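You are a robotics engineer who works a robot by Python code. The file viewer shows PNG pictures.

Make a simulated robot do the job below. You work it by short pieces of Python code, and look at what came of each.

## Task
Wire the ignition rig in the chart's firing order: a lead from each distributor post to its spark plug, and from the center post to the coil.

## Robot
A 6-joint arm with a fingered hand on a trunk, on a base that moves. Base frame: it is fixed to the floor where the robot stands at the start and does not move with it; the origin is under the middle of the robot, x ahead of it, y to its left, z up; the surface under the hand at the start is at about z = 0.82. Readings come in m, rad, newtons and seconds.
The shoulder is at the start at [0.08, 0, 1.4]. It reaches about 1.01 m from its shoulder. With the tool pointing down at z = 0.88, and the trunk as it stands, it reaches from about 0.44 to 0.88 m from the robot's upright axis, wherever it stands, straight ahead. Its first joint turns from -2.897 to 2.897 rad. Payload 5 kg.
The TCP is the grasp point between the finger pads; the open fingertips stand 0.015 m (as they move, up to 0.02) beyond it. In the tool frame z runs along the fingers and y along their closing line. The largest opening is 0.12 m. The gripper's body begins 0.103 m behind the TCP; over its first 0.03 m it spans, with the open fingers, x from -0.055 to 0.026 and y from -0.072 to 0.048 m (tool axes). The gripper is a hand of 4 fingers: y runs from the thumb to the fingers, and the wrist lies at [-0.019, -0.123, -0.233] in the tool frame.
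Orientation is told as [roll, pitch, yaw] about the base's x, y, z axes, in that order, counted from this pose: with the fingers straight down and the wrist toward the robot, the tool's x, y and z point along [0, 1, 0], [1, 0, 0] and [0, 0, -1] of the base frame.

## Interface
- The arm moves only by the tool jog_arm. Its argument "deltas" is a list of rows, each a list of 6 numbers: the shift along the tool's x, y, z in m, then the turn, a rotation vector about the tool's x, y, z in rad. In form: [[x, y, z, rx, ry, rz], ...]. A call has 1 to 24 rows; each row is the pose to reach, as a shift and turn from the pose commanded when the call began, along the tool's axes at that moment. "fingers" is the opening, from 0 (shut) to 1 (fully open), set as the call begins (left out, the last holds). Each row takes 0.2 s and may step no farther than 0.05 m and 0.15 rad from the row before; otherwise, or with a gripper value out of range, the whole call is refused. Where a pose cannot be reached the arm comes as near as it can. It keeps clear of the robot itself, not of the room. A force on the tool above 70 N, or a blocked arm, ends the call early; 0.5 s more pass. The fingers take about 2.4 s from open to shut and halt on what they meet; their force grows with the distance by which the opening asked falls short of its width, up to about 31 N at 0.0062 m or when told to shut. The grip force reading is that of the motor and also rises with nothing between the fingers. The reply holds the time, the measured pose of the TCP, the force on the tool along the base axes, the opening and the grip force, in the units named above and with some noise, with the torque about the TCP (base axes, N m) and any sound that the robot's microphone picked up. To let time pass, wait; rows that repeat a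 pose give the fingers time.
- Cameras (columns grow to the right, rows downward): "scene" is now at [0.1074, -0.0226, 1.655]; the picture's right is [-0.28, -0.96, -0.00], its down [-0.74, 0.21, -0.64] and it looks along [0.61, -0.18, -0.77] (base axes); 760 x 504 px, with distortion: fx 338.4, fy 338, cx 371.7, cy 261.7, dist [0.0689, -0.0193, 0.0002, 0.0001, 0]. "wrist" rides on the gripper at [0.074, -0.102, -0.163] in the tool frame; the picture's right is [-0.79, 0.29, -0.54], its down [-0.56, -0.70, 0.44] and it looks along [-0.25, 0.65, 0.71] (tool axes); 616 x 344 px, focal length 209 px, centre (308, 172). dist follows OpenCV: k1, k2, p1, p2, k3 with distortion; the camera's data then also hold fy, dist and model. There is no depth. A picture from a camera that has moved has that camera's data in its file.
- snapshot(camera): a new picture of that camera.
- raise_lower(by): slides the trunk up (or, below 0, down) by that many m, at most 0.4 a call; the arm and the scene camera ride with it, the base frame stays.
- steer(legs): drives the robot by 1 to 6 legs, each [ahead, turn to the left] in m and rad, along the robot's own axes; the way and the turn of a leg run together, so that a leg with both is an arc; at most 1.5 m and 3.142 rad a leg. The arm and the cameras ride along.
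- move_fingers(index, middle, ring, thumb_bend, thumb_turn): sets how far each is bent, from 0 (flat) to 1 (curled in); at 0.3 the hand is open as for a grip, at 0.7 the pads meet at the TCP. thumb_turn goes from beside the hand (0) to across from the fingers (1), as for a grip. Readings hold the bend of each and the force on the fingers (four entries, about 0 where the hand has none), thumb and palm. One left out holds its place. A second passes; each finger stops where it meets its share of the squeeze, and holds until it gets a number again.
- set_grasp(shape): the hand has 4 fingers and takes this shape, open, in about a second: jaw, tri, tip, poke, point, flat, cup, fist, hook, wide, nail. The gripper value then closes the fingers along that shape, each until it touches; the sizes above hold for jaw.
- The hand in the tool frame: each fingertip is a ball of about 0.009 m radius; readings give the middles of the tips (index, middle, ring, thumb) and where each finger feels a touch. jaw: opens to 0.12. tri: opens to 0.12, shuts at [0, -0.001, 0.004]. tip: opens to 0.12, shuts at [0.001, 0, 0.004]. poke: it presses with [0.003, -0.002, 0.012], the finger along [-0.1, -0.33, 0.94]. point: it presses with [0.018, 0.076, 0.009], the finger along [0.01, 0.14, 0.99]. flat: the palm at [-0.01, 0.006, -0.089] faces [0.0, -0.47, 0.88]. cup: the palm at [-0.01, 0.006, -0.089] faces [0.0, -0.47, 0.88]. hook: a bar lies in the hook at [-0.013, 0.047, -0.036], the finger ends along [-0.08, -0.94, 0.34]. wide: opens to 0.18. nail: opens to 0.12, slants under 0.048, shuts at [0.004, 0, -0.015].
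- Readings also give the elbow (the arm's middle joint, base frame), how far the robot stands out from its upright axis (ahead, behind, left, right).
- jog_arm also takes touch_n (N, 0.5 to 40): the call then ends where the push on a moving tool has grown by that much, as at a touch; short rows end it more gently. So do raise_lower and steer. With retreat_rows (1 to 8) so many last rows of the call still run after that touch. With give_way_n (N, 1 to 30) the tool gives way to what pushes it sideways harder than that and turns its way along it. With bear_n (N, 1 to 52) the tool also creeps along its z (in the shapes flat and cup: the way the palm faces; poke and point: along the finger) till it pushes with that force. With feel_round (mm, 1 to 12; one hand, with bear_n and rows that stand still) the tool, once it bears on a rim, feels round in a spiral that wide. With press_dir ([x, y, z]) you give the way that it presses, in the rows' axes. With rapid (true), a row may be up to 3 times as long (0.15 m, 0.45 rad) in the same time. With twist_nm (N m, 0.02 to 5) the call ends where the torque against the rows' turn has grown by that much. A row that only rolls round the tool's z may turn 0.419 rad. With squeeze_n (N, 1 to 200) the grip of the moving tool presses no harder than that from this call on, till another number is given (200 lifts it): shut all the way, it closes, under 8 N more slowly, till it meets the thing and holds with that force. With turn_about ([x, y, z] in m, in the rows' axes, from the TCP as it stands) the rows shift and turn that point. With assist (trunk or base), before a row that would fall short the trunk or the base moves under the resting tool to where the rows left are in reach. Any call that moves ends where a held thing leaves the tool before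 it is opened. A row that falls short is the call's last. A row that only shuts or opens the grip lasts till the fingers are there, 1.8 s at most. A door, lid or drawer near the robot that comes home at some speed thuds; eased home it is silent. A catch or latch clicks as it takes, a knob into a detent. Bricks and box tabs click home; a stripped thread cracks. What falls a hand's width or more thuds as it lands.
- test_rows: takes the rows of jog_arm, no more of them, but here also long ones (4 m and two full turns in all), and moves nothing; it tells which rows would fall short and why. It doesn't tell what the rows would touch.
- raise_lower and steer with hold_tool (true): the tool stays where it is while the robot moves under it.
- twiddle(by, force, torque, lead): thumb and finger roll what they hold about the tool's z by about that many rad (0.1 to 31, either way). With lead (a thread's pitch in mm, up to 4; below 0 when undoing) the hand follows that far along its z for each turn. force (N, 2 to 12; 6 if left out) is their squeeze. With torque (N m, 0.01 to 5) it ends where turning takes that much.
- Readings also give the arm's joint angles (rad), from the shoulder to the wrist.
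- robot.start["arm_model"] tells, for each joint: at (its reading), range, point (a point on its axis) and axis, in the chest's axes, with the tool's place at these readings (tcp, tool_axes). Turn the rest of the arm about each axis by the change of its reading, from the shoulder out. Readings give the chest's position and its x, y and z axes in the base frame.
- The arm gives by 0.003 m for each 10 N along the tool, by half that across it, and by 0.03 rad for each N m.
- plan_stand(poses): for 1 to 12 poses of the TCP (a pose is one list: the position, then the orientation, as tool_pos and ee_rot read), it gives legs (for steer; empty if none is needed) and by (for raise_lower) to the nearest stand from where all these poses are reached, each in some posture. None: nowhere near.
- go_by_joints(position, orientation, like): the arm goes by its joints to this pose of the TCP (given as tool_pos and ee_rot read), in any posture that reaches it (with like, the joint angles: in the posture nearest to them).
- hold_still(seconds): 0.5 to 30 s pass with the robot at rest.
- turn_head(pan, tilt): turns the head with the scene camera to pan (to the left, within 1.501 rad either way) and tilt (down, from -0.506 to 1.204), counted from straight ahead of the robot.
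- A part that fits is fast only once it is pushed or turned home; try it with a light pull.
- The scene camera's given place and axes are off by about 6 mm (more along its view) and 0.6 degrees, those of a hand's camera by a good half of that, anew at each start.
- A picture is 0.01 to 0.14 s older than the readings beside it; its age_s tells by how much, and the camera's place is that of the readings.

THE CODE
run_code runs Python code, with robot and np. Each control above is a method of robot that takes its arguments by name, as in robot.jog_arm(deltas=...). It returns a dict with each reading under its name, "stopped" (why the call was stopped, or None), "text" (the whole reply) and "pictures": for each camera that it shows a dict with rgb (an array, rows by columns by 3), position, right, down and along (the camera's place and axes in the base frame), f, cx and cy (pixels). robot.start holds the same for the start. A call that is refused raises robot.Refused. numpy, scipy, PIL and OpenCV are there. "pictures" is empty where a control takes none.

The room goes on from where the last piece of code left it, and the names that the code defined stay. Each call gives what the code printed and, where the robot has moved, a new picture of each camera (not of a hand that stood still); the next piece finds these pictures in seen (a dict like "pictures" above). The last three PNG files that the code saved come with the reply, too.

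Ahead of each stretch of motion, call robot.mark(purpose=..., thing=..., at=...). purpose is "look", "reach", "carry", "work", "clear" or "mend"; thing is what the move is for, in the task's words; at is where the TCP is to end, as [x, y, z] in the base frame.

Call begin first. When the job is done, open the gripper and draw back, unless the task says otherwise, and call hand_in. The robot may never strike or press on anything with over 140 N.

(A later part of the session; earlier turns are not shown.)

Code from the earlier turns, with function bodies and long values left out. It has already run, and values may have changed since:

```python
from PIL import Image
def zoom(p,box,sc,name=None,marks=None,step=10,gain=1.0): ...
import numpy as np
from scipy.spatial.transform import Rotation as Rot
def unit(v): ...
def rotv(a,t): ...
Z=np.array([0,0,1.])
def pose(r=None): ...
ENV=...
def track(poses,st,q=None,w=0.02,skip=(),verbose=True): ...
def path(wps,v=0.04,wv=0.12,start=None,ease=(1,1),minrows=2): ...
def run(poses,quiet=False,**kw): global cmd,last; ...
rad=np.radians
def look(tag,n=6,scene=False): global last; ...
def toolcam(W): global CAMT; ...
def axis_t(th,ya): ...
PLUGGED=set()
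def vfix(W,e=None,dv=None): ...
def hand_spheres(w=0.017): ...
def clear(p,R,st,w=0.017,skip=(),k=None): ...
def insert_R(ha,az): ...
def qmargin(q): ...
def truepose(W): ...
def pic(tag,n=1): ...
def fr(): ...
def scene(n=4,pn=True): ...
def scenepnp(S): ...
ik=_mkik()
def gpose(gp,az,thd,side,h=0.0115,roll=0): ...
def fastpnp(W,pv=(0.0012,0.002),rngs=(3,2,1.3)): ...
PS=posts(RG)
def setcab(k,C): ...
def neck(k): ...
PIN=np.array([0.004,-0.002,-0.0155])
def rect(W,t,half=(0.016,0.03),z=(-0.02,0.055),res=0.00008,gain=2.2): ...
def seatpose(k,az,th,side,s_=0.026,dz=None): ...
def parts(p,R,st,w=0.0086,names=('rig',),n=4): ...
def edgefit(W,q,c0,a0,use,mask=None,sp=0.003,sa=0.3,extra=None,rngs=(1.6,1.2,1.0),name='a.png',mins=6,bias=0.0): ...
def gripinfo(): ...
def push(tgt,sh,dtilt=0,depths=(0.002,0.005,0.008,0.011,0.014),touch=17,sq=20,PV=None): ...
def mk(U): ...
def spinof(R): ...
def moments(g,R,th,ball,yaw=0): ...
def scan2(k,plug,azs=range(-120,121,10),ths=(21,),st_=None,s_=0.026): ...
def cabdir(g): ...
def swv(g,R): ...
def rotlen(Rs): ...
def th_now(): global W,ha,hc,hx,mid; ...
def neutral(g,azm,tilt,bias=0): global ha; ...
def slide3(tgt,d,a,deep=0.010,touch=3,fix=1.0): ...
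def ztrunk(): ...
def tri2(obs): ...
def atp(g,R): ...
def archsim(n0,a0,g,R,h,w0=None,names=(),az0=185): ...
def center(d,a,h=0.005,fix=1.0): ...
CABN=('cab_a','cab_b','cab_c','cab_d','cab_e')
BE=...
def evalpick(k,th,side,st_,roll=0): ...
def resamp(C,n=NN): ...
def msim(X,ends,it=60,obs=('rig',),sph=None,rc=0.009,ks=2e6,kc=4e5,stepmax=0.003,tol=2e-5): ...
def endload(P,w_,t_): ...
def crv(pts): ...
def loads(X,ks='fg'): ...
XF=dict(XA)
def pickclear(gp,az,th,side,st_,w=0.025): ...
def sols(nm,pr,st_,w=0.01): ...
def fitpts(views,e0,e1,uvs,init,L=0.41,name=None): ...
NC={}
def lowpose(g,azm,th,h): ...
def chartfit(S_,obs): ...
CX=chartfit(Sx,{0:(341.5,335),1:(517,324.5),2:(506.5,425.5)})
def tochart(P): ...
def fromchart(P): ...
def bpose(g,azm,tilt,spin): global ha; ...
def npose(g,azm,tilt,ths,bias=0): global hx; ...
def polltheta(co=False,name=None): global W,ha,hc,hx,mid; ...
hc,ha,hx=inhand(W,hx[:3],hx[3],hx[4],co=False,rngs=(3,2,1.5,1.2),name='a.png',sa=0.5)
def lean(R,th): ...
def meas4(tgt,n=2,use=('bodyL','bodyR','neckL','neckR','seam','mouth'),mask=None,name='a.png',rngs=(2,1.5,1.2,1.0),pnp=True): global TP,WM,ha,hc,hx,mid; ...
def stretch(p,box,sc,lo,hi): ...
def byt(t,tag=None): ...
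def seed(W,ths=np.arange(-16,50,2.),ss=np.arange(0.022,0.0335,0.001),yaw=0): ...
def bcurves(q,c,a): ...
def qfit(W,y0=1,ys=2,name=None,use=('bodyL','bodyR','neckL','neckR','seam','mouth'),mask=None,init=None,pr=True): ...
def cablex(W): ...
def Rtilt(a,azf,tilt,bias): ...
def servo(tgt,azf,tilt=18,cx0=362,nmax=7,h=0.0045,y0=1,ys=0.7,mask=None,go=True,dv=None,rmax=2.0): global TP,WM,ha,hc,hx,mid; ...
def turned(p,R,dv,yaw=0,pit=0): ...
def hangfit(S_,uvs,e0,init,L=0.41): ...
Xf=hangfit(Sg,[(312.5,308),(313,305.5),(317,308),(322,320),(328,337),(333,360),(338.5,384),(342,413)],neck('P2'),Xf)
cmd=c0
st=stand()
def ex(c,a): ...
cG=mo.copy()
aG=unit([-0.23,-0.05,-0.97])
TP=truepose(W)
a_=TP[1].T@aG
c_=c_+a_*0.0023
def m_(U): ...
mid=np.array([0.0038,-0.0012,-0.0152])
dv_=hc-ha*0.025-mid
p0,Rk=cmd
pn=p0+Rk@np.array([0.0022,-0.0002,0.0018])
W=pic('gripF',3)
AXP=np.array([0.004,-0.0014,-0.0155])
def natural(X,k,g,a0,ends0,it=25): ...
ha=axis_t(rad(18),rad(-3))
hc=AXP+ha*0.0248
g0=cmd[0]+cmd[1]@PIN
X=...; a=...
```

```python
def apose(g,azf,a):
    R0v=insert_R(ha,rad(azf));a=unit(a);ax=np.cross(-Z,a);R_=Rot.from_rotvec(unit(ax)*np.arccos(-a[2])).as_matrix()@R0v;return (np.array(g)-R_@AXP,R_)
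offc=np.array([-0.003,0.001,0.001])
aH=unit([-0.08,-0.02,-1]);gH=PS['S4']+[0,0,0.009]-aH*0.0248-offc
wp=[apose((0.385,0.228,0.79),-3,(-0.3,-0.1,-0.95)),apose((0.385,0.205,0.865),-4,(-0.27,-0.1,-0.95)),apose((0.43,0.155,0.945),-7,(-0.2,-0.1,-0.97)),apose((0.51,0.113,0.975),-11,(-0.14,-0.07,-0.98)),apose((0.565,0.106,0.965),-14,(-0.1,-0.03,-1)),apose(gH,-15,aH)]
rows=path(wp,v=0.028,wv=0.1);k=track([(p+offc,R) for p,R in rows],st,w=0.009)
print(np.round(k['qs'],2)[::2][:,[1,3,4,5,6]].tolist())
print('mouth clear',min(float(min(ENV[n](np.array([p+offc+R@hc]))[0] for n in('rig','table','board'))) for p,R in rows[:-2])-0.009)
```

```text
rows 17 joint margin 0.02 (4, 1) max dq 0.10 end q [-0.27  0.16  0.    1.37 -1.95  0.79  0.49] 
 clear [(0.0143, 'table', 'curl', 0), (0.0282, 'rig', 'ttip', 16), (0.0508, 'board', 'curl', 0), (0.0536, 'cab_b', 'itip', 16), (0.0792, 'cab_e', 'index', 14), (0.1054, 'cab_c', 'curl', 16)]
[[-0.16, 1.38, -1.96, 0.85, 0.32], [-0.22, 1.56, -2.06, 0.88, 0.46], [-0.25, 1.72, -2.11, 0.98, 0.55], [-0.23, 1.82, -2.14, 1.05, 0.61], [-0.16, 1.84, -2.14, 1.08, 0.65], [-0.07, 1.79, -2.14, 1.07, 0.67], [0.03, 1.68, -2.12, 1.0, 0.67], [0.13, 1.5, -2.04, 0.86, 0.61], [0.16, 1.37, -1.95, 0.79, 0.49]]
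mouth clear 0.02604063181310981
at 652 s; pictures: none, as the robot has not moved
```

```python
def meas5(tgt,n=2,y0=-2,ys=3,mask=None,init=None,name='a.png'):
    global hc,ha,hx,TP,WM,mid
    W=look('m5'+tgt,n);WM=W;nn=fastpnp(W);TP=truepose(W);mid=AXP.copy();hc,ha=qfit(W,y0,ys,name=name,mask=mask,init=init)
    hx=np.r_[hc-ha*0.02,np.arctan2(ha[2],abs(ha[0])),np.arcsin(ha[1])]
    m=TP[0]+TP[1]@hc;a=TP[1]@ha;d=m-PS[tgt];los=unit((PS[tgt]-vfix(W)['position'])*[1,1,0])
    print('pnp',nn,'true-cmd',np.round((TP[0]-cmd[0])*1000,1),'true-read',np.round((TP[0]-pose()[0])*1000,1),'| mouth-tip',np.round(d*1000,1),'lat %.1f along %.1f'%(d@np.cross(los,Z)*1000,d@los*1000),'axis',np.round(a,2),'tilt %.1f'%np.degrees(np.arccos(-a[2])))
    Image.fromarray(rect(W,PS[tgt],z=(-0.03,0.05))).save('c.png');return d,a
robot.mark(purpose="carry",thing="free boot of plug 4's lead, to spark plug 4",at=list(map(float,rows[-1][0])))
r=run(rows,fingers=0,squeeze_n=19);fr();d,a=meas5('S4')
```

```text
t 655.5 stop None pos [0.5924 0.1026 0.9374] err [-4.1  0.4 -0.5] [-0.003 -0.002 -0.003] F [0.0, -0.1, -0.1] w 0.0085 gf 18.6
   {'touch': [[0.0051, 0.0053, -0.0161], None, None, [0.0029, -0.0126, -0.0149]], "joints allow a turn about the tool's z of": [4.363, -1.047]}
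  fingers [17.4, 0.0, 0.0, 0.0, 17.6, 0.0] [0.005, 0.0112, -0.0153] [0.0025, -0.019, -0.0166] [[0.0051, 0.0053, -0.0161], None, None, [0.0029, -0.0126, -0.0149]]
theta 22.6 yaw -0.2 s 25.1 off [-0.3 -0.3  0.6] mouth [26.9 -1.8 -5.2]
pnp (175, 0.23201113493510134) true-cmd [-3.1  1.3  2. ] true-read [1.  0.9 2.5] | mouth-tip [2.8 0.5 9.6] lat 0.2 along 2.8 axis [ 0.01  0.   -1.  ] tilt 0.6
at 656 s; pictures: scene, wrist, a.png, c.png
```

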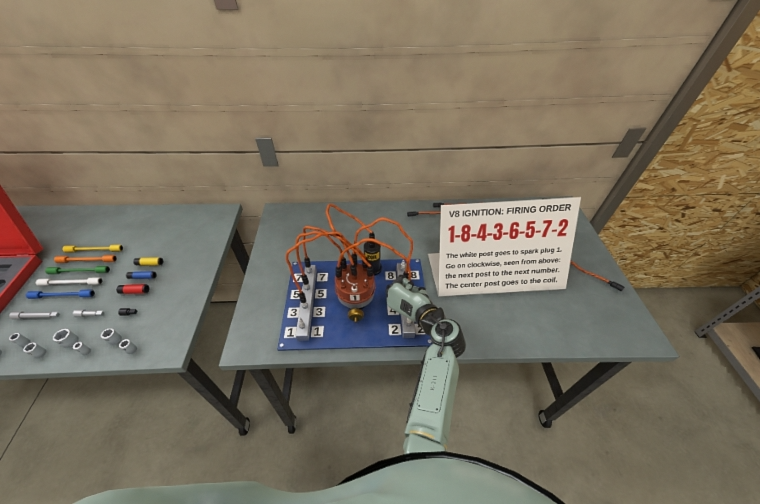

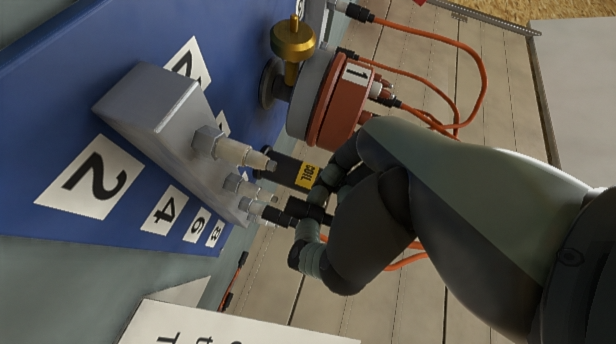

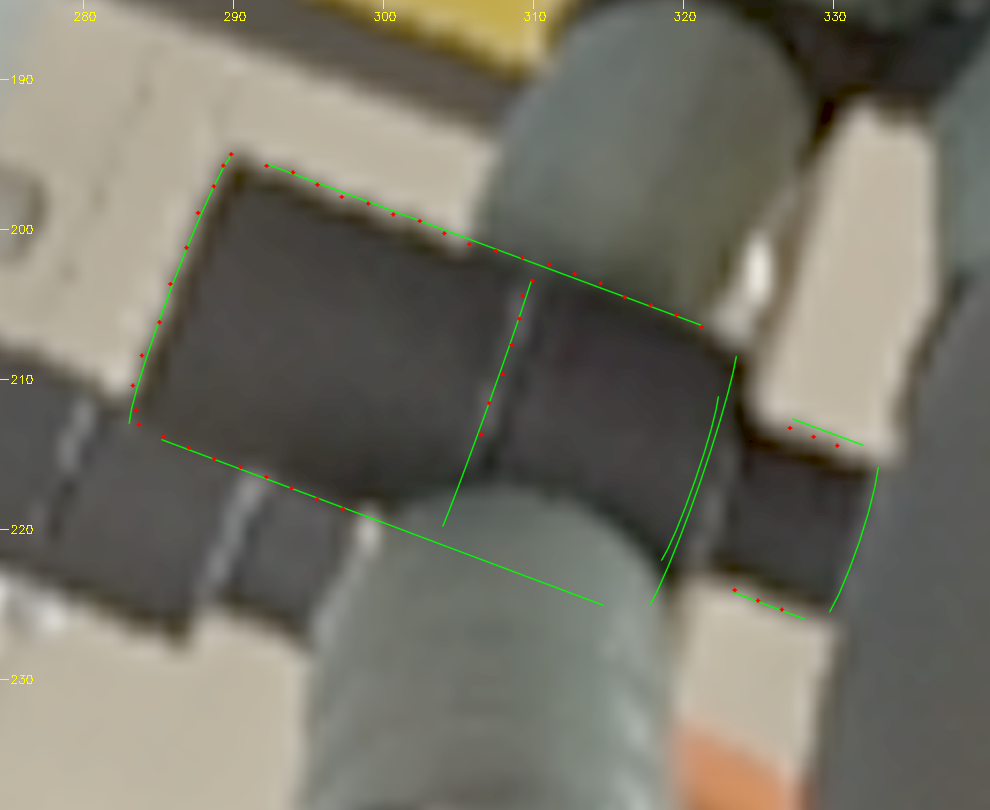

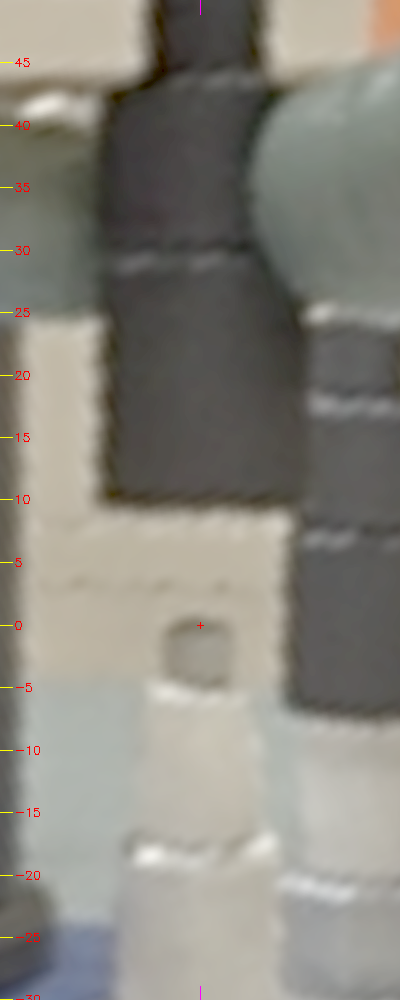

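```python
AXP=np.array([0.004,-0.0026,-0.0162]);hc,ha=qfit(WM,-2,3,init=(hc,ha));d=TP[0]+TP[1]@hc-PS['S4'];a=TP[1]@ha;print(np.round(d*1000,1),a);mid=AXP.copy()
a=unit(a+[1e-3,0,0])
r=slide3('S4',d,a);d,a=meas5('S4',init=(hc,ha))
```

```text
theta 23.3 yaw 0.2 s 25.3 off [-0.3  0.5  0.6] mouth [27.  -2.  -5.6]
[2.3 0.4 9.7] [ 0.0234  0.0073 -0.9997]
t 658.0 stop stopped in row 8: the force on the tool changed by as much as was asked; the commanded pose now lies on the row's line, as far along as the tool got pos [0.5919 0.1036 0.921 ] err [0. 0. 0.] [0. 0. 0.] F [1.3, 0.6, 0.9] w 0.0084 gf 19.2
   {'touch': [[0.0053, 0.0057, -0.0159], None, None, [0.0037, -0.0117, -0.0146]], "joints allow a turn about the tool's z of": [4.363, -1.047], 'stopped in row 8': "the force on the tool changed by as much as was asked; the commanded pose now lies on the row's line, as far along as the tool got"}
theta 25.6 yaw 2.0 s 25.7 off [-0.4  0.7  0.7] mouth [26.8 -1.  -4.4]
pnp (165, 0.2224152047210113) true-cmd [ 0.2 -0.2  0.7] true-read [ 0.2 -0.2  0.7] | mouth-tip [ 1.8  0.7 -8.5] lat -0.2 along 1.9 axis [ 0.05  0.02 -1.  ] tilt 2.8
at 658 s; pictures: scene, wrist, a.png, c.png
```

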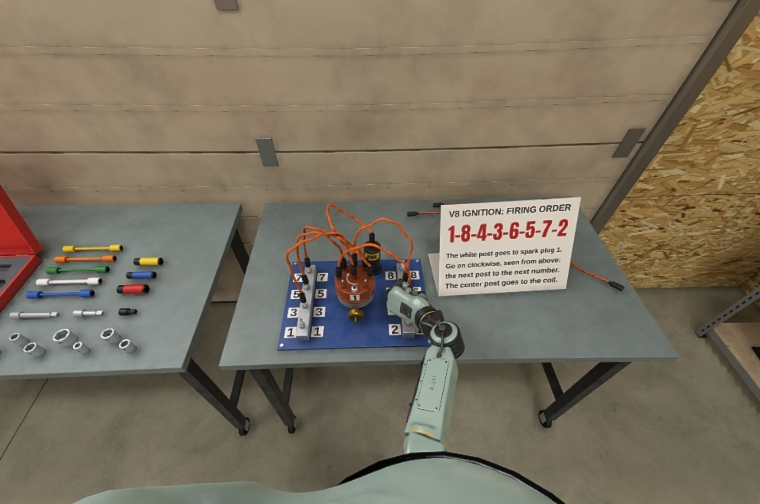

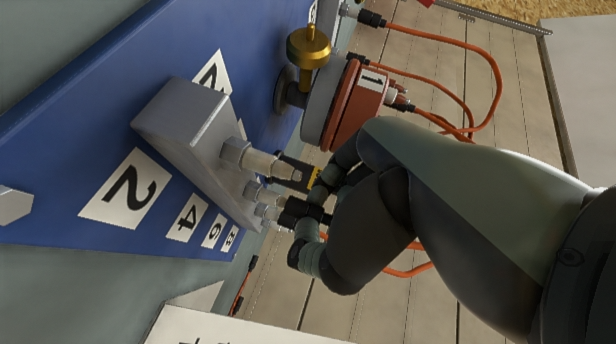

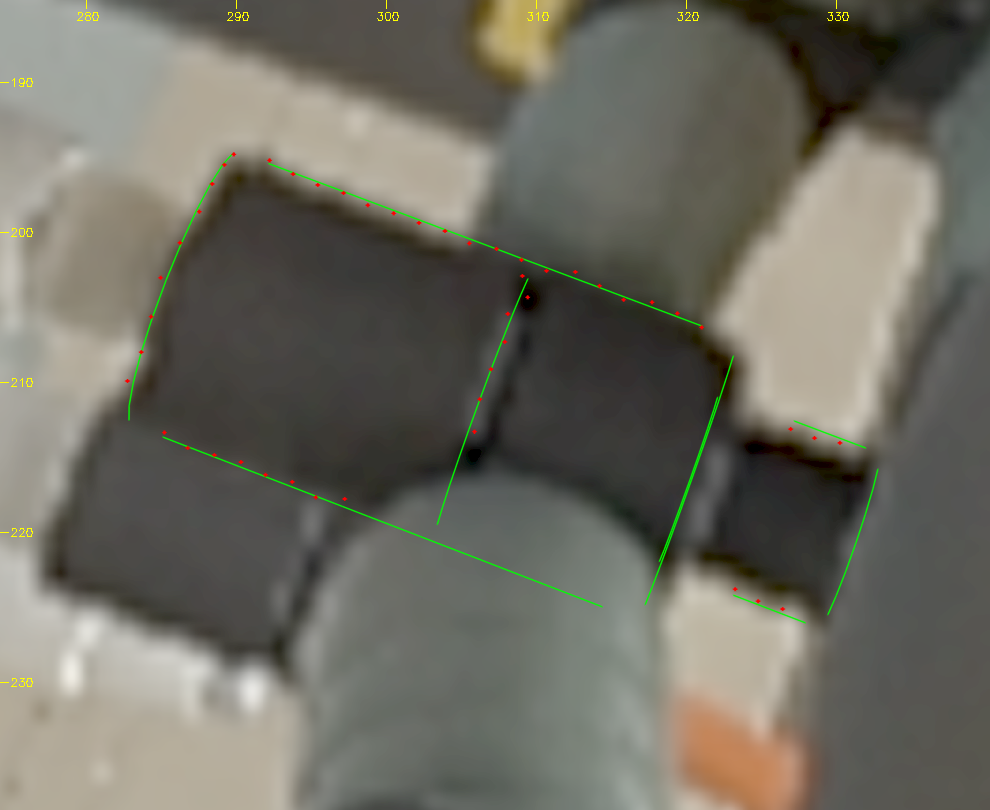

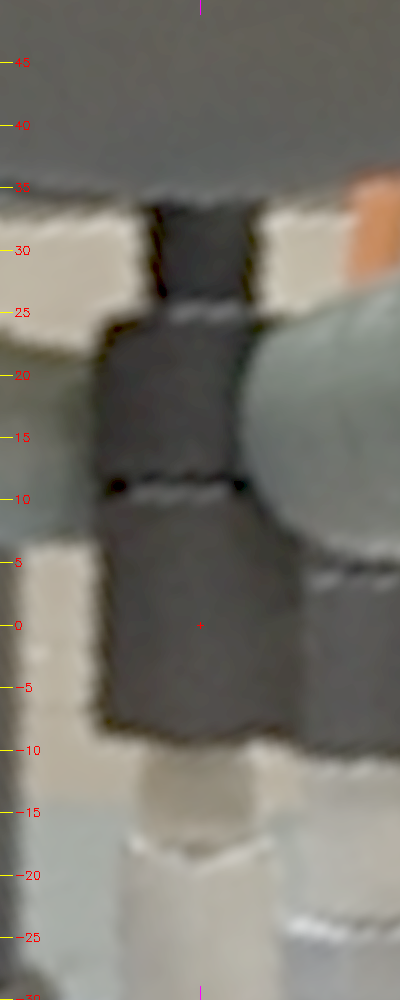

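```python
r=push('S4',(0,0,0),0,depths=(.003,.006,.009,.012,.015),touch=17,sq=22)
W=look('a',2);fastpnp(W);Image.fromarray(rect(W,PS['S4'],z=(-0.03,0.05))).save('c.png')
```

```text
t 659.4 stop None pos [0.5912 0.1046 0.9118] err [-0.7  1.   5.8] [ 0.002 -0.004 -0.001] F [1.2, 4.8, 13.7] w 0.0075 gf 22.3
   {'touch': [[0.0078, 0.0059, -0.0151], None, None, [-0.0004, -0.0093, -0.0169]], "joints allow a turn about the tool's z of": [4.363, -1.047]}
  fingers [22.6, 0.0, 0.1, 0.0, 19.5, 0.1] [0.0081, 0.0115, -0.0136] [-0.0022, -0.0151, -0.0183] [[0.0078, 0.0059, -0.0151], None, None, [-0.0004, -0.0093, -0.0169]]
HEARD []
at 659 s; pictures: scene, wrist, c.png
```

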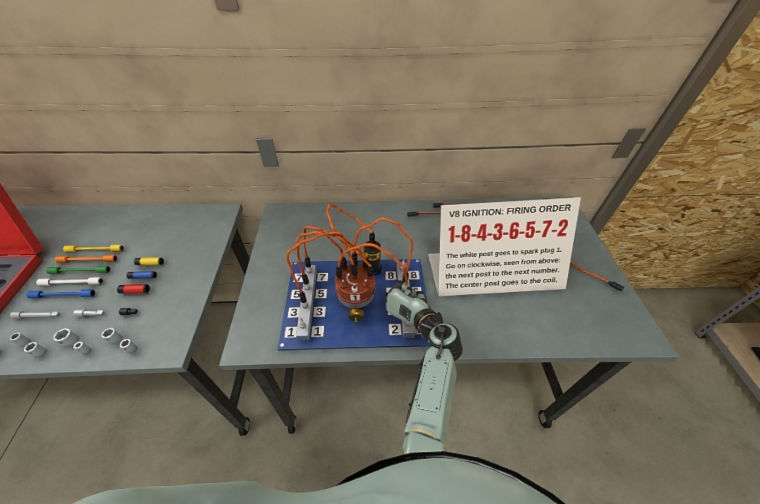

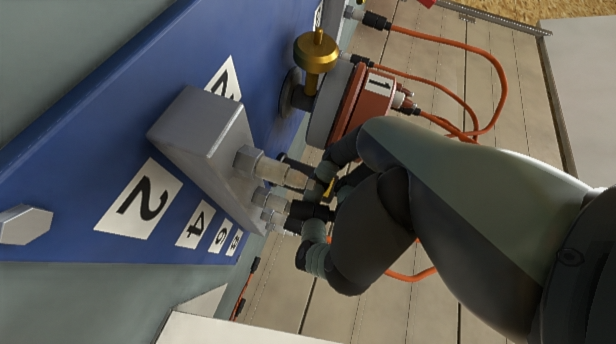

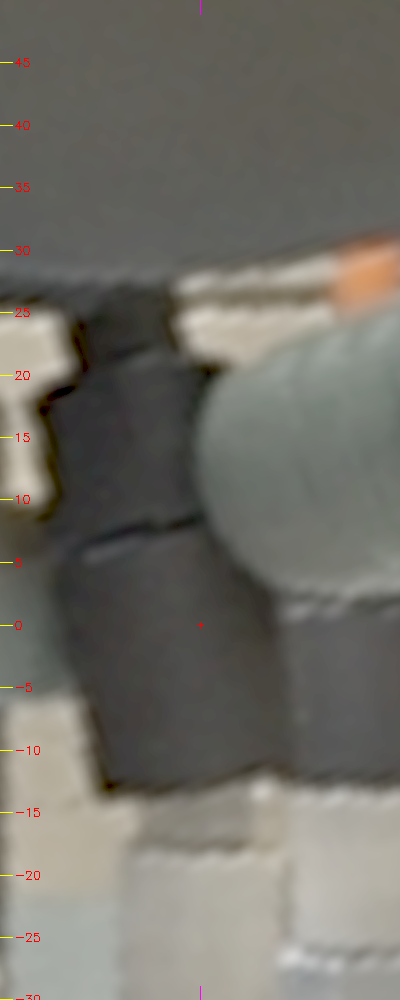

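```python
AXP0=AXP.copy();AXP=np.array([0.0035,-0.0015,-0.016]);a_=axis_t(rad(24),rad(-12));d,a=meas5('S4',y0=-12,ys=6,init=(AXP+a_*0.0245,a_),mask=mk);print(np.round((TP[0]+TP[1]@AXP-PS['S4'])*1000,1))
```

```text
theta 16.4 yaw -14.9 s 23.3 off [ 0.3  0.3 -0.7] mouth [ 25.4  -7.2 -10.4]
pnp (154, 0.21406979154368463) true-cmd [-0.   2.1  6.6] true-read [0.7 1.1 0.8] | mouth-tip [ -4.8  -1.6 -14. ] lat 0.4 along -5.1 axis [-0.18 -0.22 -0.96] tilt 16.5
[0.1 3.  8.4]
at 659 s; pictures: a.png, c.png
```

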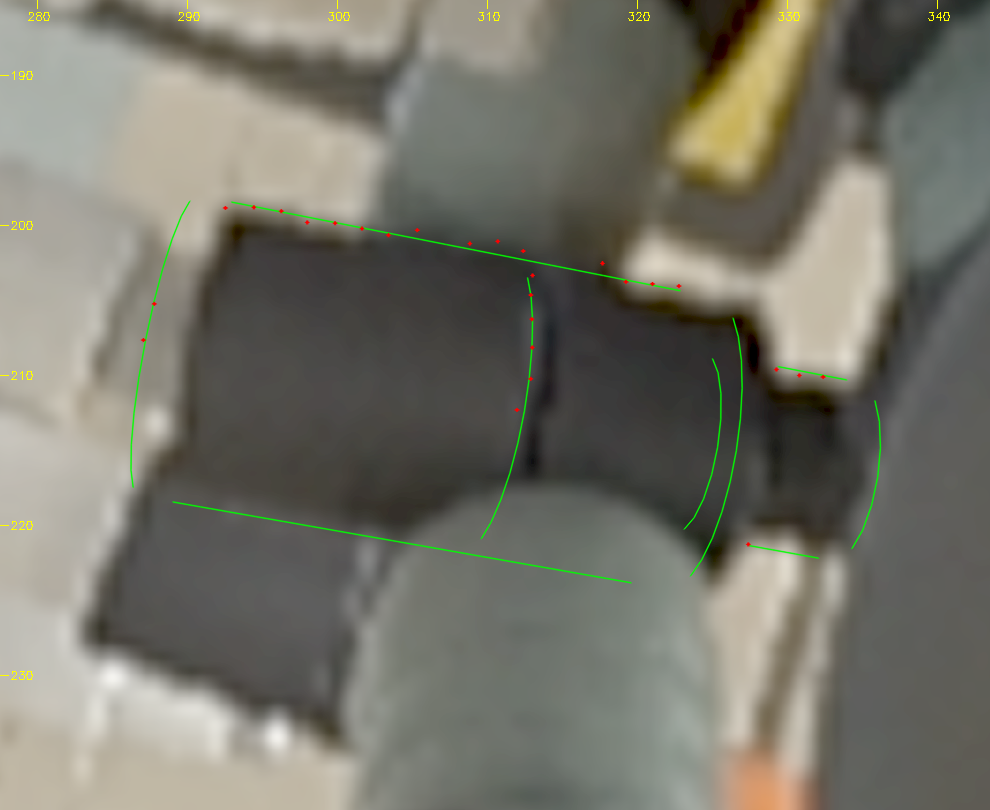

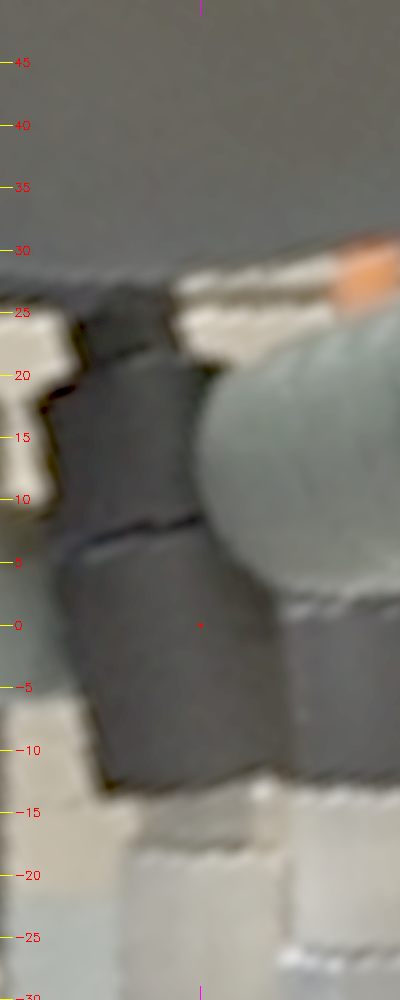

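```python
p0,Rk=cmd;g0=p0+Rk@AXP;f=unit(Rk[:,2]*[1,1,0])
def prow(dv,roll):
    R=rotv(f,rad(roll))@Rk;return (g0+np.array(dv)-R@AXP,R)
print((prow((0,0,0),7)[1]@np.array([0,-1,0]))[2],(Rk@np.array([0,-1,0]))[2])
robot.mark(purpose="mend",thing="cocked boot on spark plug 4",at=list(map(float,prow((0,-0.0045,0.003),6)[0])))
r=run([prow((0.0002,-0.002,0.002),3),prow((0.0004,-0.004,0.003),6),prow((0.0004,-0.0042,0.003),6)]);fr();print([l for l in r['text'].split('\n') if 'heard' in l])
W=look('a',2);fastpnp(W);Image.fromarray(rect(W,PS['S4'],z=(-0.03,0.05))).save('c.png');TP=truepose(W);print(np.round((TP[0]+TP[1]@AXP-PS['S4'])*1000,1))
```

```text
-0.11690482408869013 0.0049999791666927584
t 660.0 stop None pos [0.5917 0.1028 0.9126] err [-0.7  3.1  3.4] [ 0.006 -0.004 -0.   ] F [1.1, 5.4, 7.8] w 0.0072 gf 21.9
   {'touch': [[0.0085, 0.0064, -0.0146], None, None, [-0.0009, -0.0089, -0.0176]], "joints allow a turn about the tool's z of": [4.363, -1.222]}
  fingers [24.2, 0.1, 0.0, 0.0, 18.9, 0.1] [0.0081, 0.0115, -0.0136] [-0.0004, -0.0169, -0.018] [[0.0085, 0.0064, -0.0146], None, None, [-0.0009, -0.0089, -0.0176]]
[]
[ 0.2 -0.2  8.2]
at 660 s; pictures: scene, wrist, c.png
```

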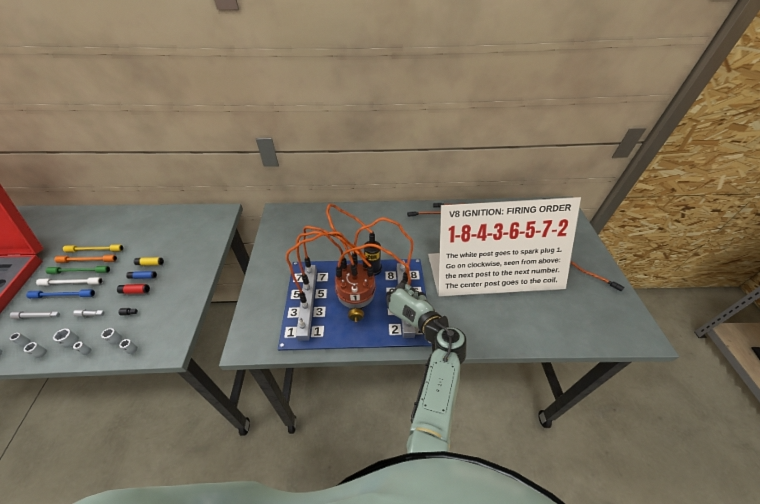

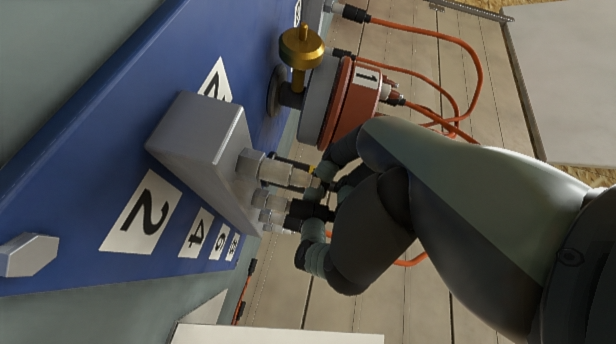

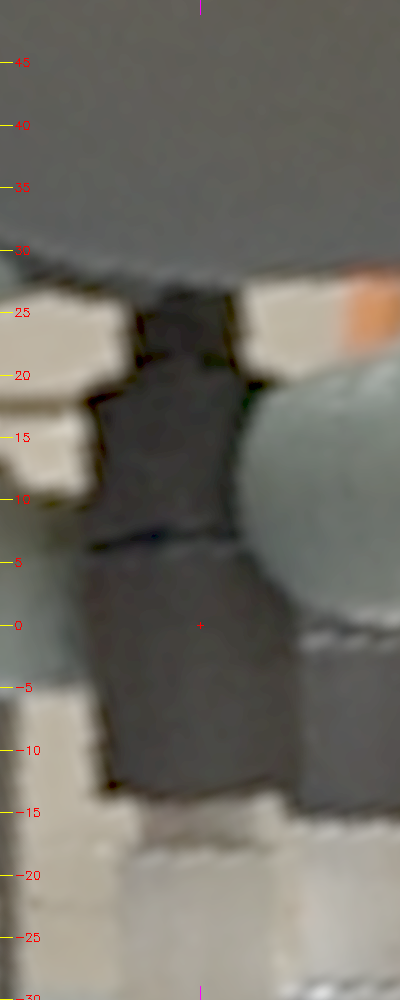

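```python
mid=AXP.copy();r=push('S4',(0,-0.001,0),0,depths=(.002,.004,.006,.008,.010),touch=11,sq=24)
W=look('a',2);fastpnp(W);Image.fromarray(rect(W,PS['S4'],z=(-0.03,0.05))).save('c.png')
```

```text
t 661.4 stop None pos [0.5925 0.1008 0.9055] err [0.1 2.1 6.3] [ 0.005 -0.004 -0.   ] F [0.8, 7.8, 15.3] w 0.0081 gf 24.1
   {'touch': [[0.0052, 0.0074, -0.0152], None, None, [-0.0014, -0.0097, -0.0173]], "joints allow a turn about the tool's z of": [4.363, -1.222], 'heard': 'snap'}
  fingers [30.4, 0.0, 0.1, 0.0, 22.9, 0.0] [0.0052, 0.0118, -0.0134] [-0.0004, -0.0169, -0.018] [[0.0052, 0.0074, -0.0152], None, None, [-0.0014, -0.0097, -0.0173]]
HEARD ['heard: snap']
at 661 s; pictures: scene, wrist, c.png
```

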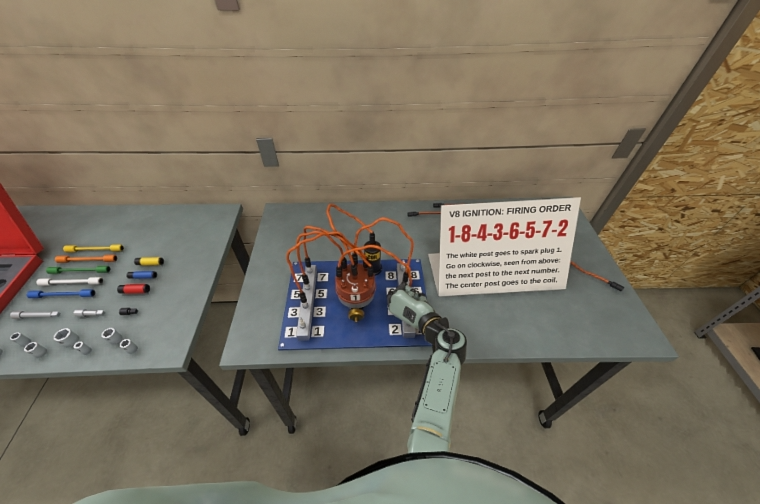

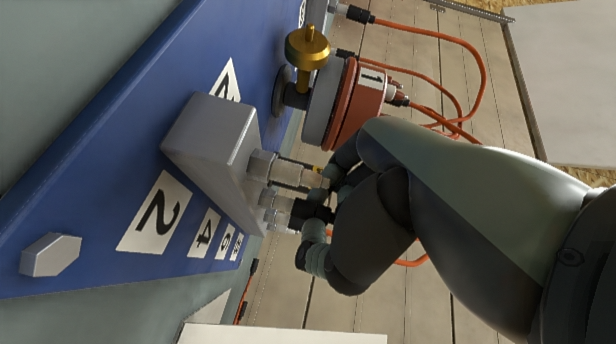

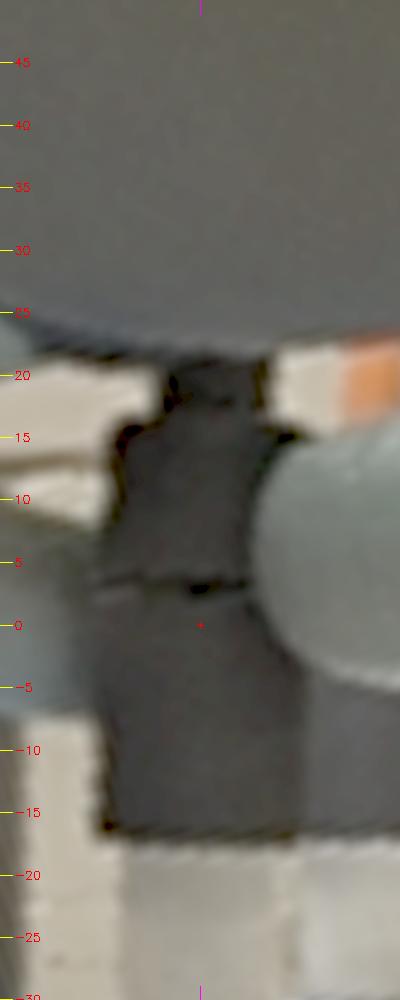

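```python
p0,Rk=cmd;cmd_=(p0+[0,0.0035,0],Rk);pu=cmd_[0]+[0,0,0.009];f=unit(Rk[:,2]*[1,1,0]);PLUGGED.add('S4')
wp=[turned(pu,Rk,-Rk[:,2]*0.02+[0,0,0.003]),turned(pu,Rk,-Rk[:,2]*0.05+[0,0,0.018],0,5)]
rows=path(wp,v=0.022,start=(pu,Rk));k=track(rows,st,w=0.021)
assert k['worst'][0][0]>0.003
robot.mark(purpose="clear",thing="boot on spark plug 4",at=list(map(float,rows[-1][0])))
run([(pu,Rk)]*3,fingers=0.18,quiet=True);r=run(rows)
W=pic('doneS4',3);fastpnp(W);Image.fromarray(rect(W,PS['S4'],z=(-0.035,0.05))).save('a.png');Si=scene(4);scenepnp(Si);zoom(Si,(275,195,445,350),6,'b.png');
```

```text
rows 5 joint margin 0.34 (4, 1) max dq 0.12 end q [-0.24  0.07  0.    1.54 -2.02  0.9   0.71] 
 clear [(0.001, 'rig', 'itip', 0), (0.0612, 'table', 'cam', 0), (0.0614, 'cab_b', 'itip', 0), (0.0733, 'board', 'cam', 0), (0.0948, 'cab_e', 'curl', 0), (0.1185, 'chart', 'thumb', 0)]
Traceback (most recent call last):
  File "code395", line 4, in <module>
    assert k['worst'][0][0]>0.003
           ^^^^^^^^^^^^^^^^^^^^^^
AssertionError
at 661 s; pictures: none, as the robot has not moved
```

```python
robot.mark(purpose="clear",thing="boot on spark plug 4",at=list(map(float,rows[-1][0])))
run([(pu,Rk)]*3,fingers=0.18,quiet=True);r=run(rows)
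W=pic('doneS4',3);fastpnp(W);Image.fromarray(rect(W,PS['S4'],z=(-0.035,0.05))).save('a.png');Si=scene(4);scenepnp(Si);zoom(Si,(275,195,445,350),6,'b.png');
```

```text
t 663.9 stop None pos [0.5459 0.1138 0.9448] err [-1.6  0.6  0.2] [ 0.    -0.001  0.   ] F [0.0, -0.2, 1.2] w 0.0228 gf 0.0
   {"joints allow a turn about the tool's z of": [4.189, -1.047]}
at 664 s; pictures: scene, wrist, a.png, b.png
```

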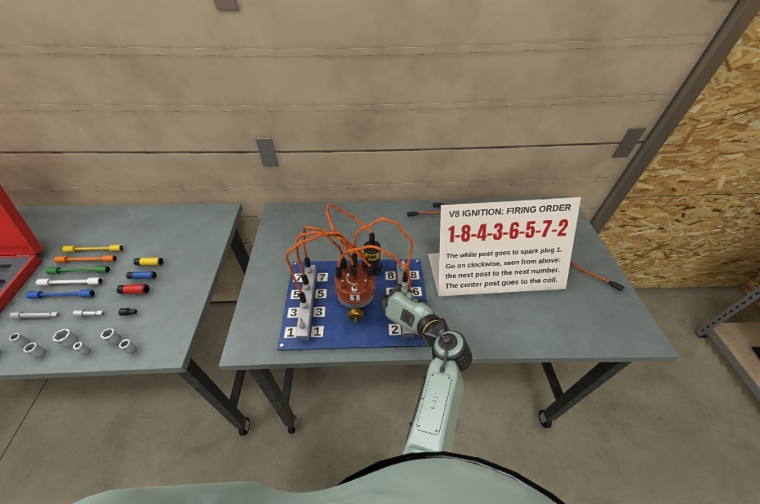

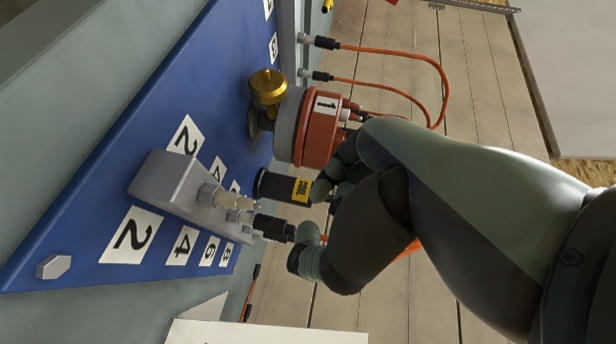

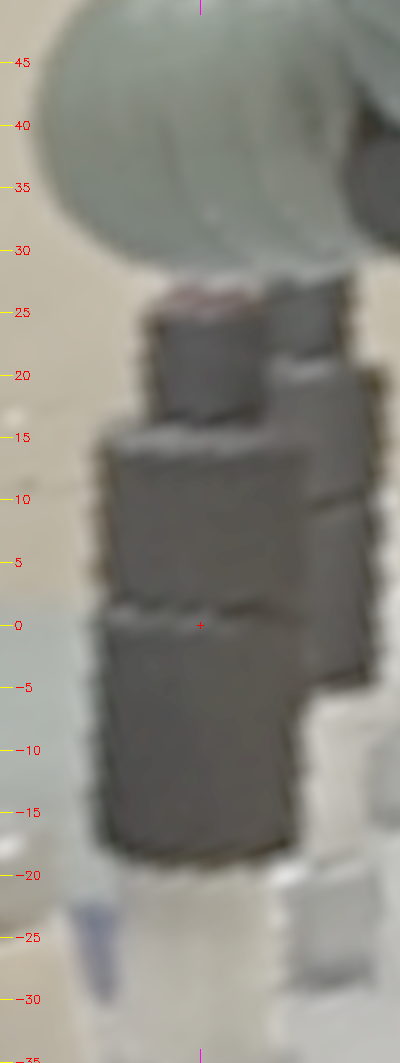

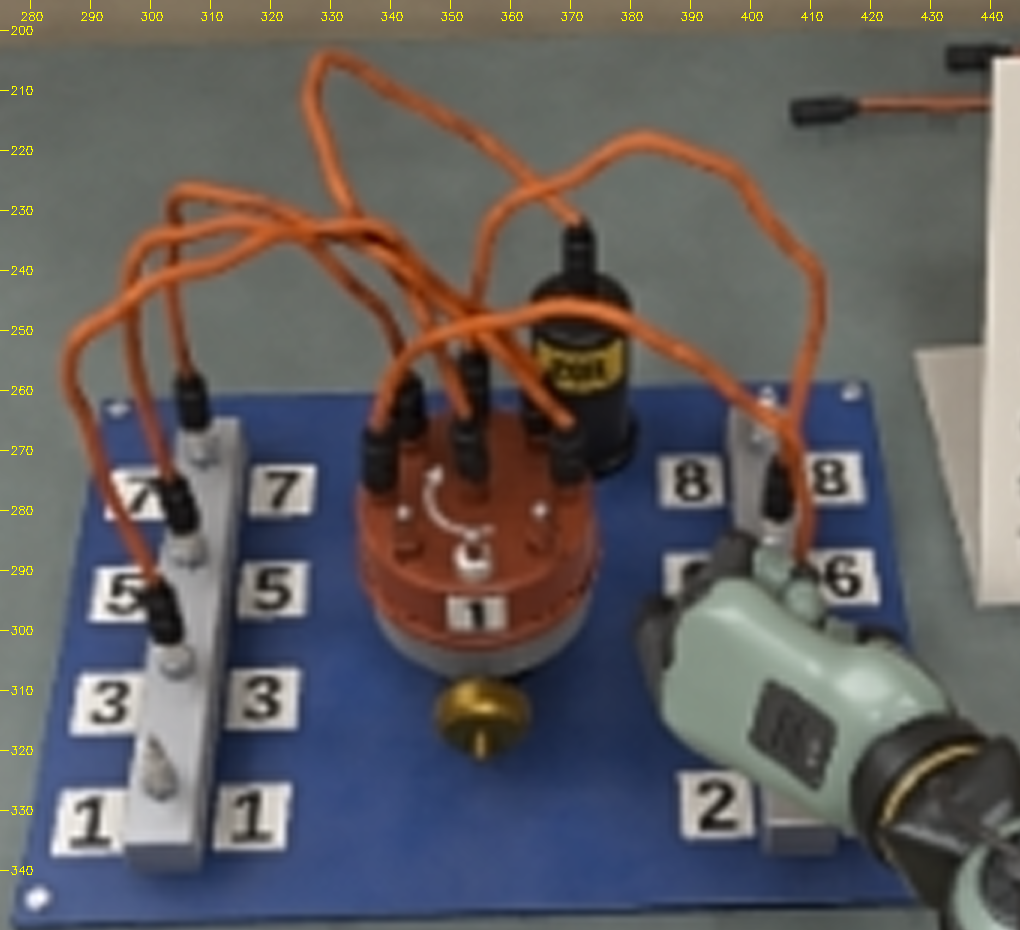

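```python
NC['f']=fitpts([Si],neck('P2'),neck('S4'),[[(337.5,266),(340,258),(345,252),(356,248.5),(370,246),(380,249),(395,259),(407,268),(409.5,278),(408.5,290)]],XF['f']);setcab('f',NC['f']);CABN=CABN+('cab_f',)
print(np.round(NC['f'][::6],3))
def scan3(k,plug,azs,ths,sides=(-1,1),s_=0.026):
    old=set(PLUGGED);PLUGGED.update(plug)
    for side in sides:
      for th in ths:
        o=[]
        for az in azs:
            p,R_=seatpose(k,az,th,side,s_);S_,N=hand_spheres(0.0086);P=p+S_[:,:3]@R_.T
            dr=min((ENV[n](P)-S_[:,3]).min() for n in('rig','board'));dc=min((ENV[n](P)-S_[:,3]).min() for n in('chart','foot'));cb=min((float((ENV[n](P)-S_[:,3]).min()),n[-1]) for n in CABN)
            if dr>-0.001 and dc>-0.02 and cb[0]>-0.02: o.append('%d:%d/c%d/%s%d'%(az,dr*1000,min(dc*1000,99),cb[1],cb[0]*1000))
        print(k,'side',side,'th',th,' '.join(o))
    PLUGGED.clear();PLUGGED.update(old)
scan3('S8',[],range(-120,151,10),(10,20,30,40,50))
scan3('P1',[],range(-80,61,10),(15,30))
scan3('P7',['P1'],range(-40,91,10),(15,30));scan3('P0',['P1','P7'],range(-15,16,5),(15,30))
```

```text
[[0.611 0.309 1.01 ]
 [0.605 0.298 1.05 ]
 [0.593 0.281 1.086]
 [0.582 0.253 1.113]
 [0.577 0.214 1.123]
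 [0.571 0.177 1.109]
 [0.569 0.147 1.08 ]
 [0.575 0.123 1.046]
 [0.578 0.108 1.008]
 [0.576 0.104 0.966]]
S8 side -1 th 10 80:3/c-16/b13 90:3/c-8/b22 100:3/c2/b30 110:3/c11/b36 120:3/c16/b41 130:3/c20/b47 140:3/c28/b52 150:3/c38/b55
S8 side -1 th 20 90:4/c-4/b20 100:4/c6/b28 110:4/c13/b34 120:4/c19/b41 130:4/c24/b46 140:4/c31/b52 150:4/c37/b55
S8 side -1 th 30 -10:0/c58/b-11 0:4/c51/b-18 10:3/c46/b-17 20:0/c40/b-18 30:0/c28/b-15 90:4/c-7/b17 100:4/c8/b23 110:4/c15/b28 120:4/c18/b33 130:4/c25/b39 140:4/c33/b45 150:4/c40/b50
S8 side -1 th 40 -60:1/c84/f-17 0:4/c51/b-19 10:4/c46/b-16 20:4/c41/b-15 40:4/c11/b-12 50:0/c-6/b-6 90:4/c-12/b14 100:4/c5/b20 110:4/c19/b23 120:4/c22/b26 130:4/c26/b31 140:4/c33/b36 150:4/c40/b42
S8 side -1 th 50 -40:5/c71/f-15 -20:5/c62/b-17 10:5/c47/b-15 20:5/c36/b-16 30:5/c22/b-13 40:5/c7/b-12 50:5/c-8/b-4 90:5/c-16/b9 100:5/c2/b12 110:5/c22/b17 120:5/c29/b20 130:5/c30/b24 140:5/c34/b28 150:5/c41/b33
S8 side 1 th 10 70:3/c-9/b9 130:3/c-14/b44 140:3/c-14/b51 150:3/c12/b55
S8 side 1 th 20 70:3/c-10/b7 80:3/c-19/b14 140:3/c-15/b50 150:3/c-13/b55
S8 side 1 th 30 70:4/c-7/b5 80:4/c-16/b13 140:4/c-16/b49 150:4/c-12/b54
S8 side 1 th 40 -60:0/c87/a-2 0:1/c44/b-14 10:4/c42/b-14 40:4/c15/b-13 50:3/c4/b-6 60:1/c0/b0 70:4/c-4/b4 80:4/c-12/b11 90:4/c-16/b17 100:4/c-18/b22 150:4/c-14/b53
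S8 side 1 th 50 -50:1/c78/b-12 40:4/c19/f-17 50:4/c7/b-7 60:4/c2/b0 70:4/c0/b3 80:4/c-4/b8 90:4/c-9/b15 100:4/c-18/b21
P1 side -1 th 15 -50:0/c99/f11 -40:5/c99/f15 -30:6/c99/f18 -20:5/c99/f21 -10:5/c99/f23 0:5/c99/f25 10:6/c99/a25 20:6/c99/a20 30:3/c99/a14
P1 side -1 th 30 -50:0/c99/f10 -40:5/c99/f14 -30:7/c99/f17 -20:7/c99/f20 -10:7/c99/f21 0:7/c99/f22 10:7/c99/f23 20:7/c99/a17 30:1/c99/a12
P1 side 1 th 15 -50:0/c99/d5 -40:4/c99/f13 -30:5/c99/f17 -20:5/c99/f21 -10:5/c99/f23 0:0/c99/f25
P1 side 1 th 30 -50:0/c99/d0 -40:4/c99/f12 -30:6/c99/f16 -20:6/c99/f20 -10:6/c99/f22 0:5/c99/f24 10:2/c99/a24 20:2/c99/a18 30:1/c99/a14
P7 side -1 th 15 -10:2/c99/a28 0:4/c99/e28 10:4/c99/e26 20:5/c99/e24 30:6/c99/e21 40:4/c99/f18 50:0/c99/f0
P7 side -1 th 30 -10:2/c99/a25 0:7/c99/e27 10:6/c99/e25 20:7/c99/e23 30:7/c99/f16 40:4/c99/f2 50:0/c99/f-9
P7 side 1 th 15 -20:0/c99/a21 -10:5/c99/a26 0:4/c99/e28 10:4/c99/e26 20:4/c99/e24 30:5/c99/e21 40:4/c99/e18 50:0/c99/e15
P7 side 1 th 30 -20:2/c99/a18 -10:6/c99/a24 0:6/c99/e27 10:6/c99/e25 20:6/c99/e23 30:6/c99/e20 40:4/c99/e17 50:0/c99/e13
P0 side -1 th 15 -5:0/c99/a41 0:2/c99/a40 5:0/c99/a40
P0 side -1 th 30 -5:0/c99/f33 0:1/c99/f35 5:0/c99/f38
P0 side 1 th 15 -5:0/c99/f40 0:2/c99/a40 5:0/c99/a39
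P0 side 1 th 30 -5:0/c99/f38 0:2/c99/a40 5:0/c99/a39
at 664 s; pictures: none, as the robot has not moved
```

```python
CXn=CX.copy()
for nm,cx_ in(('now',CXn),('restored',np.array([0,0,0.]))):
    CX=cx_
    for k in('Hl','Il'):
        c,a=BE[k];res=[]
        for x,y,h in((0.32,-0.03,-0.5),(0.32,0.02,-0.3),(0.32,0.06,-0.1),(0.32,0.1,0),(0.32,0.15,0),(0.28,0.05,-0.3)):
            for z in(1.43,1.46,1.49,1.52,1.55):
                for th in(-20,-25,-30,-35,-40,-45):
                    st_=(x,y,h,z);p,R=gpose(c-a*0.026,np.arctan2(a[1],a[0]),th,-1,h=0.0105);kk=ik(p,R,st_,False)
                    if not kk: continue
                    m=max(min(qmargin(u[0]),u[0][1]+0.27,u[0][3]-0.2) for u in kk)
                    if m<0.05: continue
                    cl={n:(d,pt) for d,n,pt in clear(p,R,st_,0.025,k=kk)};cb=min((cl[n][0],n[-1]) for n in CABN)
                    res.append((round(min(cl['chart'][0],cb[0]+0.006,cl['rig'][0])+th*0.0002,4),st_,th,cl['chart'],cb,cl['rig'][0],round(float(m),2)))
        res.sort(key=lambda r:-r[0]);print(nm,k)
        for r in res[:4]: print('   ',r)
    print([ (az,th,parts(*seatpose('S8',az,th,1),st,names=('chart','cab_b'),n=2)) for az,th in((60,40),(65,45),(70,40))])
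CX=CXn
```

```text
now Hl
    (0.0312, (0.32, -0.03, -0.5, 1.52), -40, (0.0392, 'fore'), (0.0425, 'b'), 0.0834, 0.1)
    (0.0267, (0.32, 0.02, -0.3, 1.55), -35, (0.0408, 'fore'), (0.0277, 'b'), 0.0875, 0.31)
    (0.0204, (0.32, 0.02, -0.3, 1.55), -30, (0.0264, 'fore'), (0.029, 'b'), 0.0985, 0.43)
    (0.0173, (0.28, 0.05, -0.3, 1.55), -20, (0.0213, 'fore'), (0.0612, 'b'), 0.1242, 0.14)
now Il
    (0.0239, (0.32, 0.15, 0, 1.49), -45, (0.0329, 'fore'), (0.0361, 'b'), 0.1191, 0.11)
    (0.0127, (0.32, 0.15, 0, 1.49), -40, (0.0207, 'fore'), (0.0215, 'b'), 0.1196, 0.26)
    (0.0126, (0.32, 0.1, 0, 1.52), -30, (0.0186, 'fore'), (0.0857, 'b'), 0.1743, 0.09)
    (0.0087, (0.32, -0.03, -0.5, 1.52), -25, (0.0137, 'fore'), (0.1409, 'b'), 0.2156, 0.1)
[(60, 40, [('cab_b:thumb', 0), ('chart:palm', 0)]), (65, 45, [('chart:palm', 0), ('cab_b:thumb', 2)]), (70, 40, [('chart:palm', -5), ('cab_b:thumb', 4)])]
restored Hl
    (0.0405, (0.32, -0.03, -0.5, 1.52), -40, (0.0556, 'fore'), (0.0425, 'b'), 0.0834, 0.1)
    (0.0319, (0.32, -0.03, -0.5, 1.52), -35, (0.0389, 'fore'), (0.0353, 'b'), 0.091, 0.35)
    (0.0318, (0.28, 0.05, -0.3, 1.55), -20, (0.0358, 'fore'), (0.0612, 'b'), 0.1242, 0.14)
    (0.029, (0.32, 0.02, -0.3, 1.55), -30, (0.0438, 'fore'), (0.029, 'b'), 0.0985, 0.43)
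restored Il
    (0.0331, (0.32, 0.15, 0, 1.49), -45, (0.0488, 'fore'), (0.0361, 'b'), 0.1191, 0.11)
    (0.0227, (0.32, 0.1, 0, 1.49), -45, (0.0317, 'fore'), (0.0296, 'b'), 0.1183, 0.25)
    (0.0198, (0.32, 0.15, 0, 1.49), -35, (0.0268, 'fore'), (0.0212, 'b'), 0.1274, 0.33)
    (0.0195, (0.32, 0.15, 0, 1.49), -40, (0.037, 'fore'), (0.0215, 'b'), 0.1196, 0.26)
[(60, 40, [('cab_b:thumb', 0), ('chart:palm', 14)]), (65, 45, [('cab_b:thumb', 2), ('chart:palm', 14)]), (70, 40, [('cab_b:thumb', 4), ('chart:palm', 9)])]
at 664 s; pictures: none, as the robot has not moved
```

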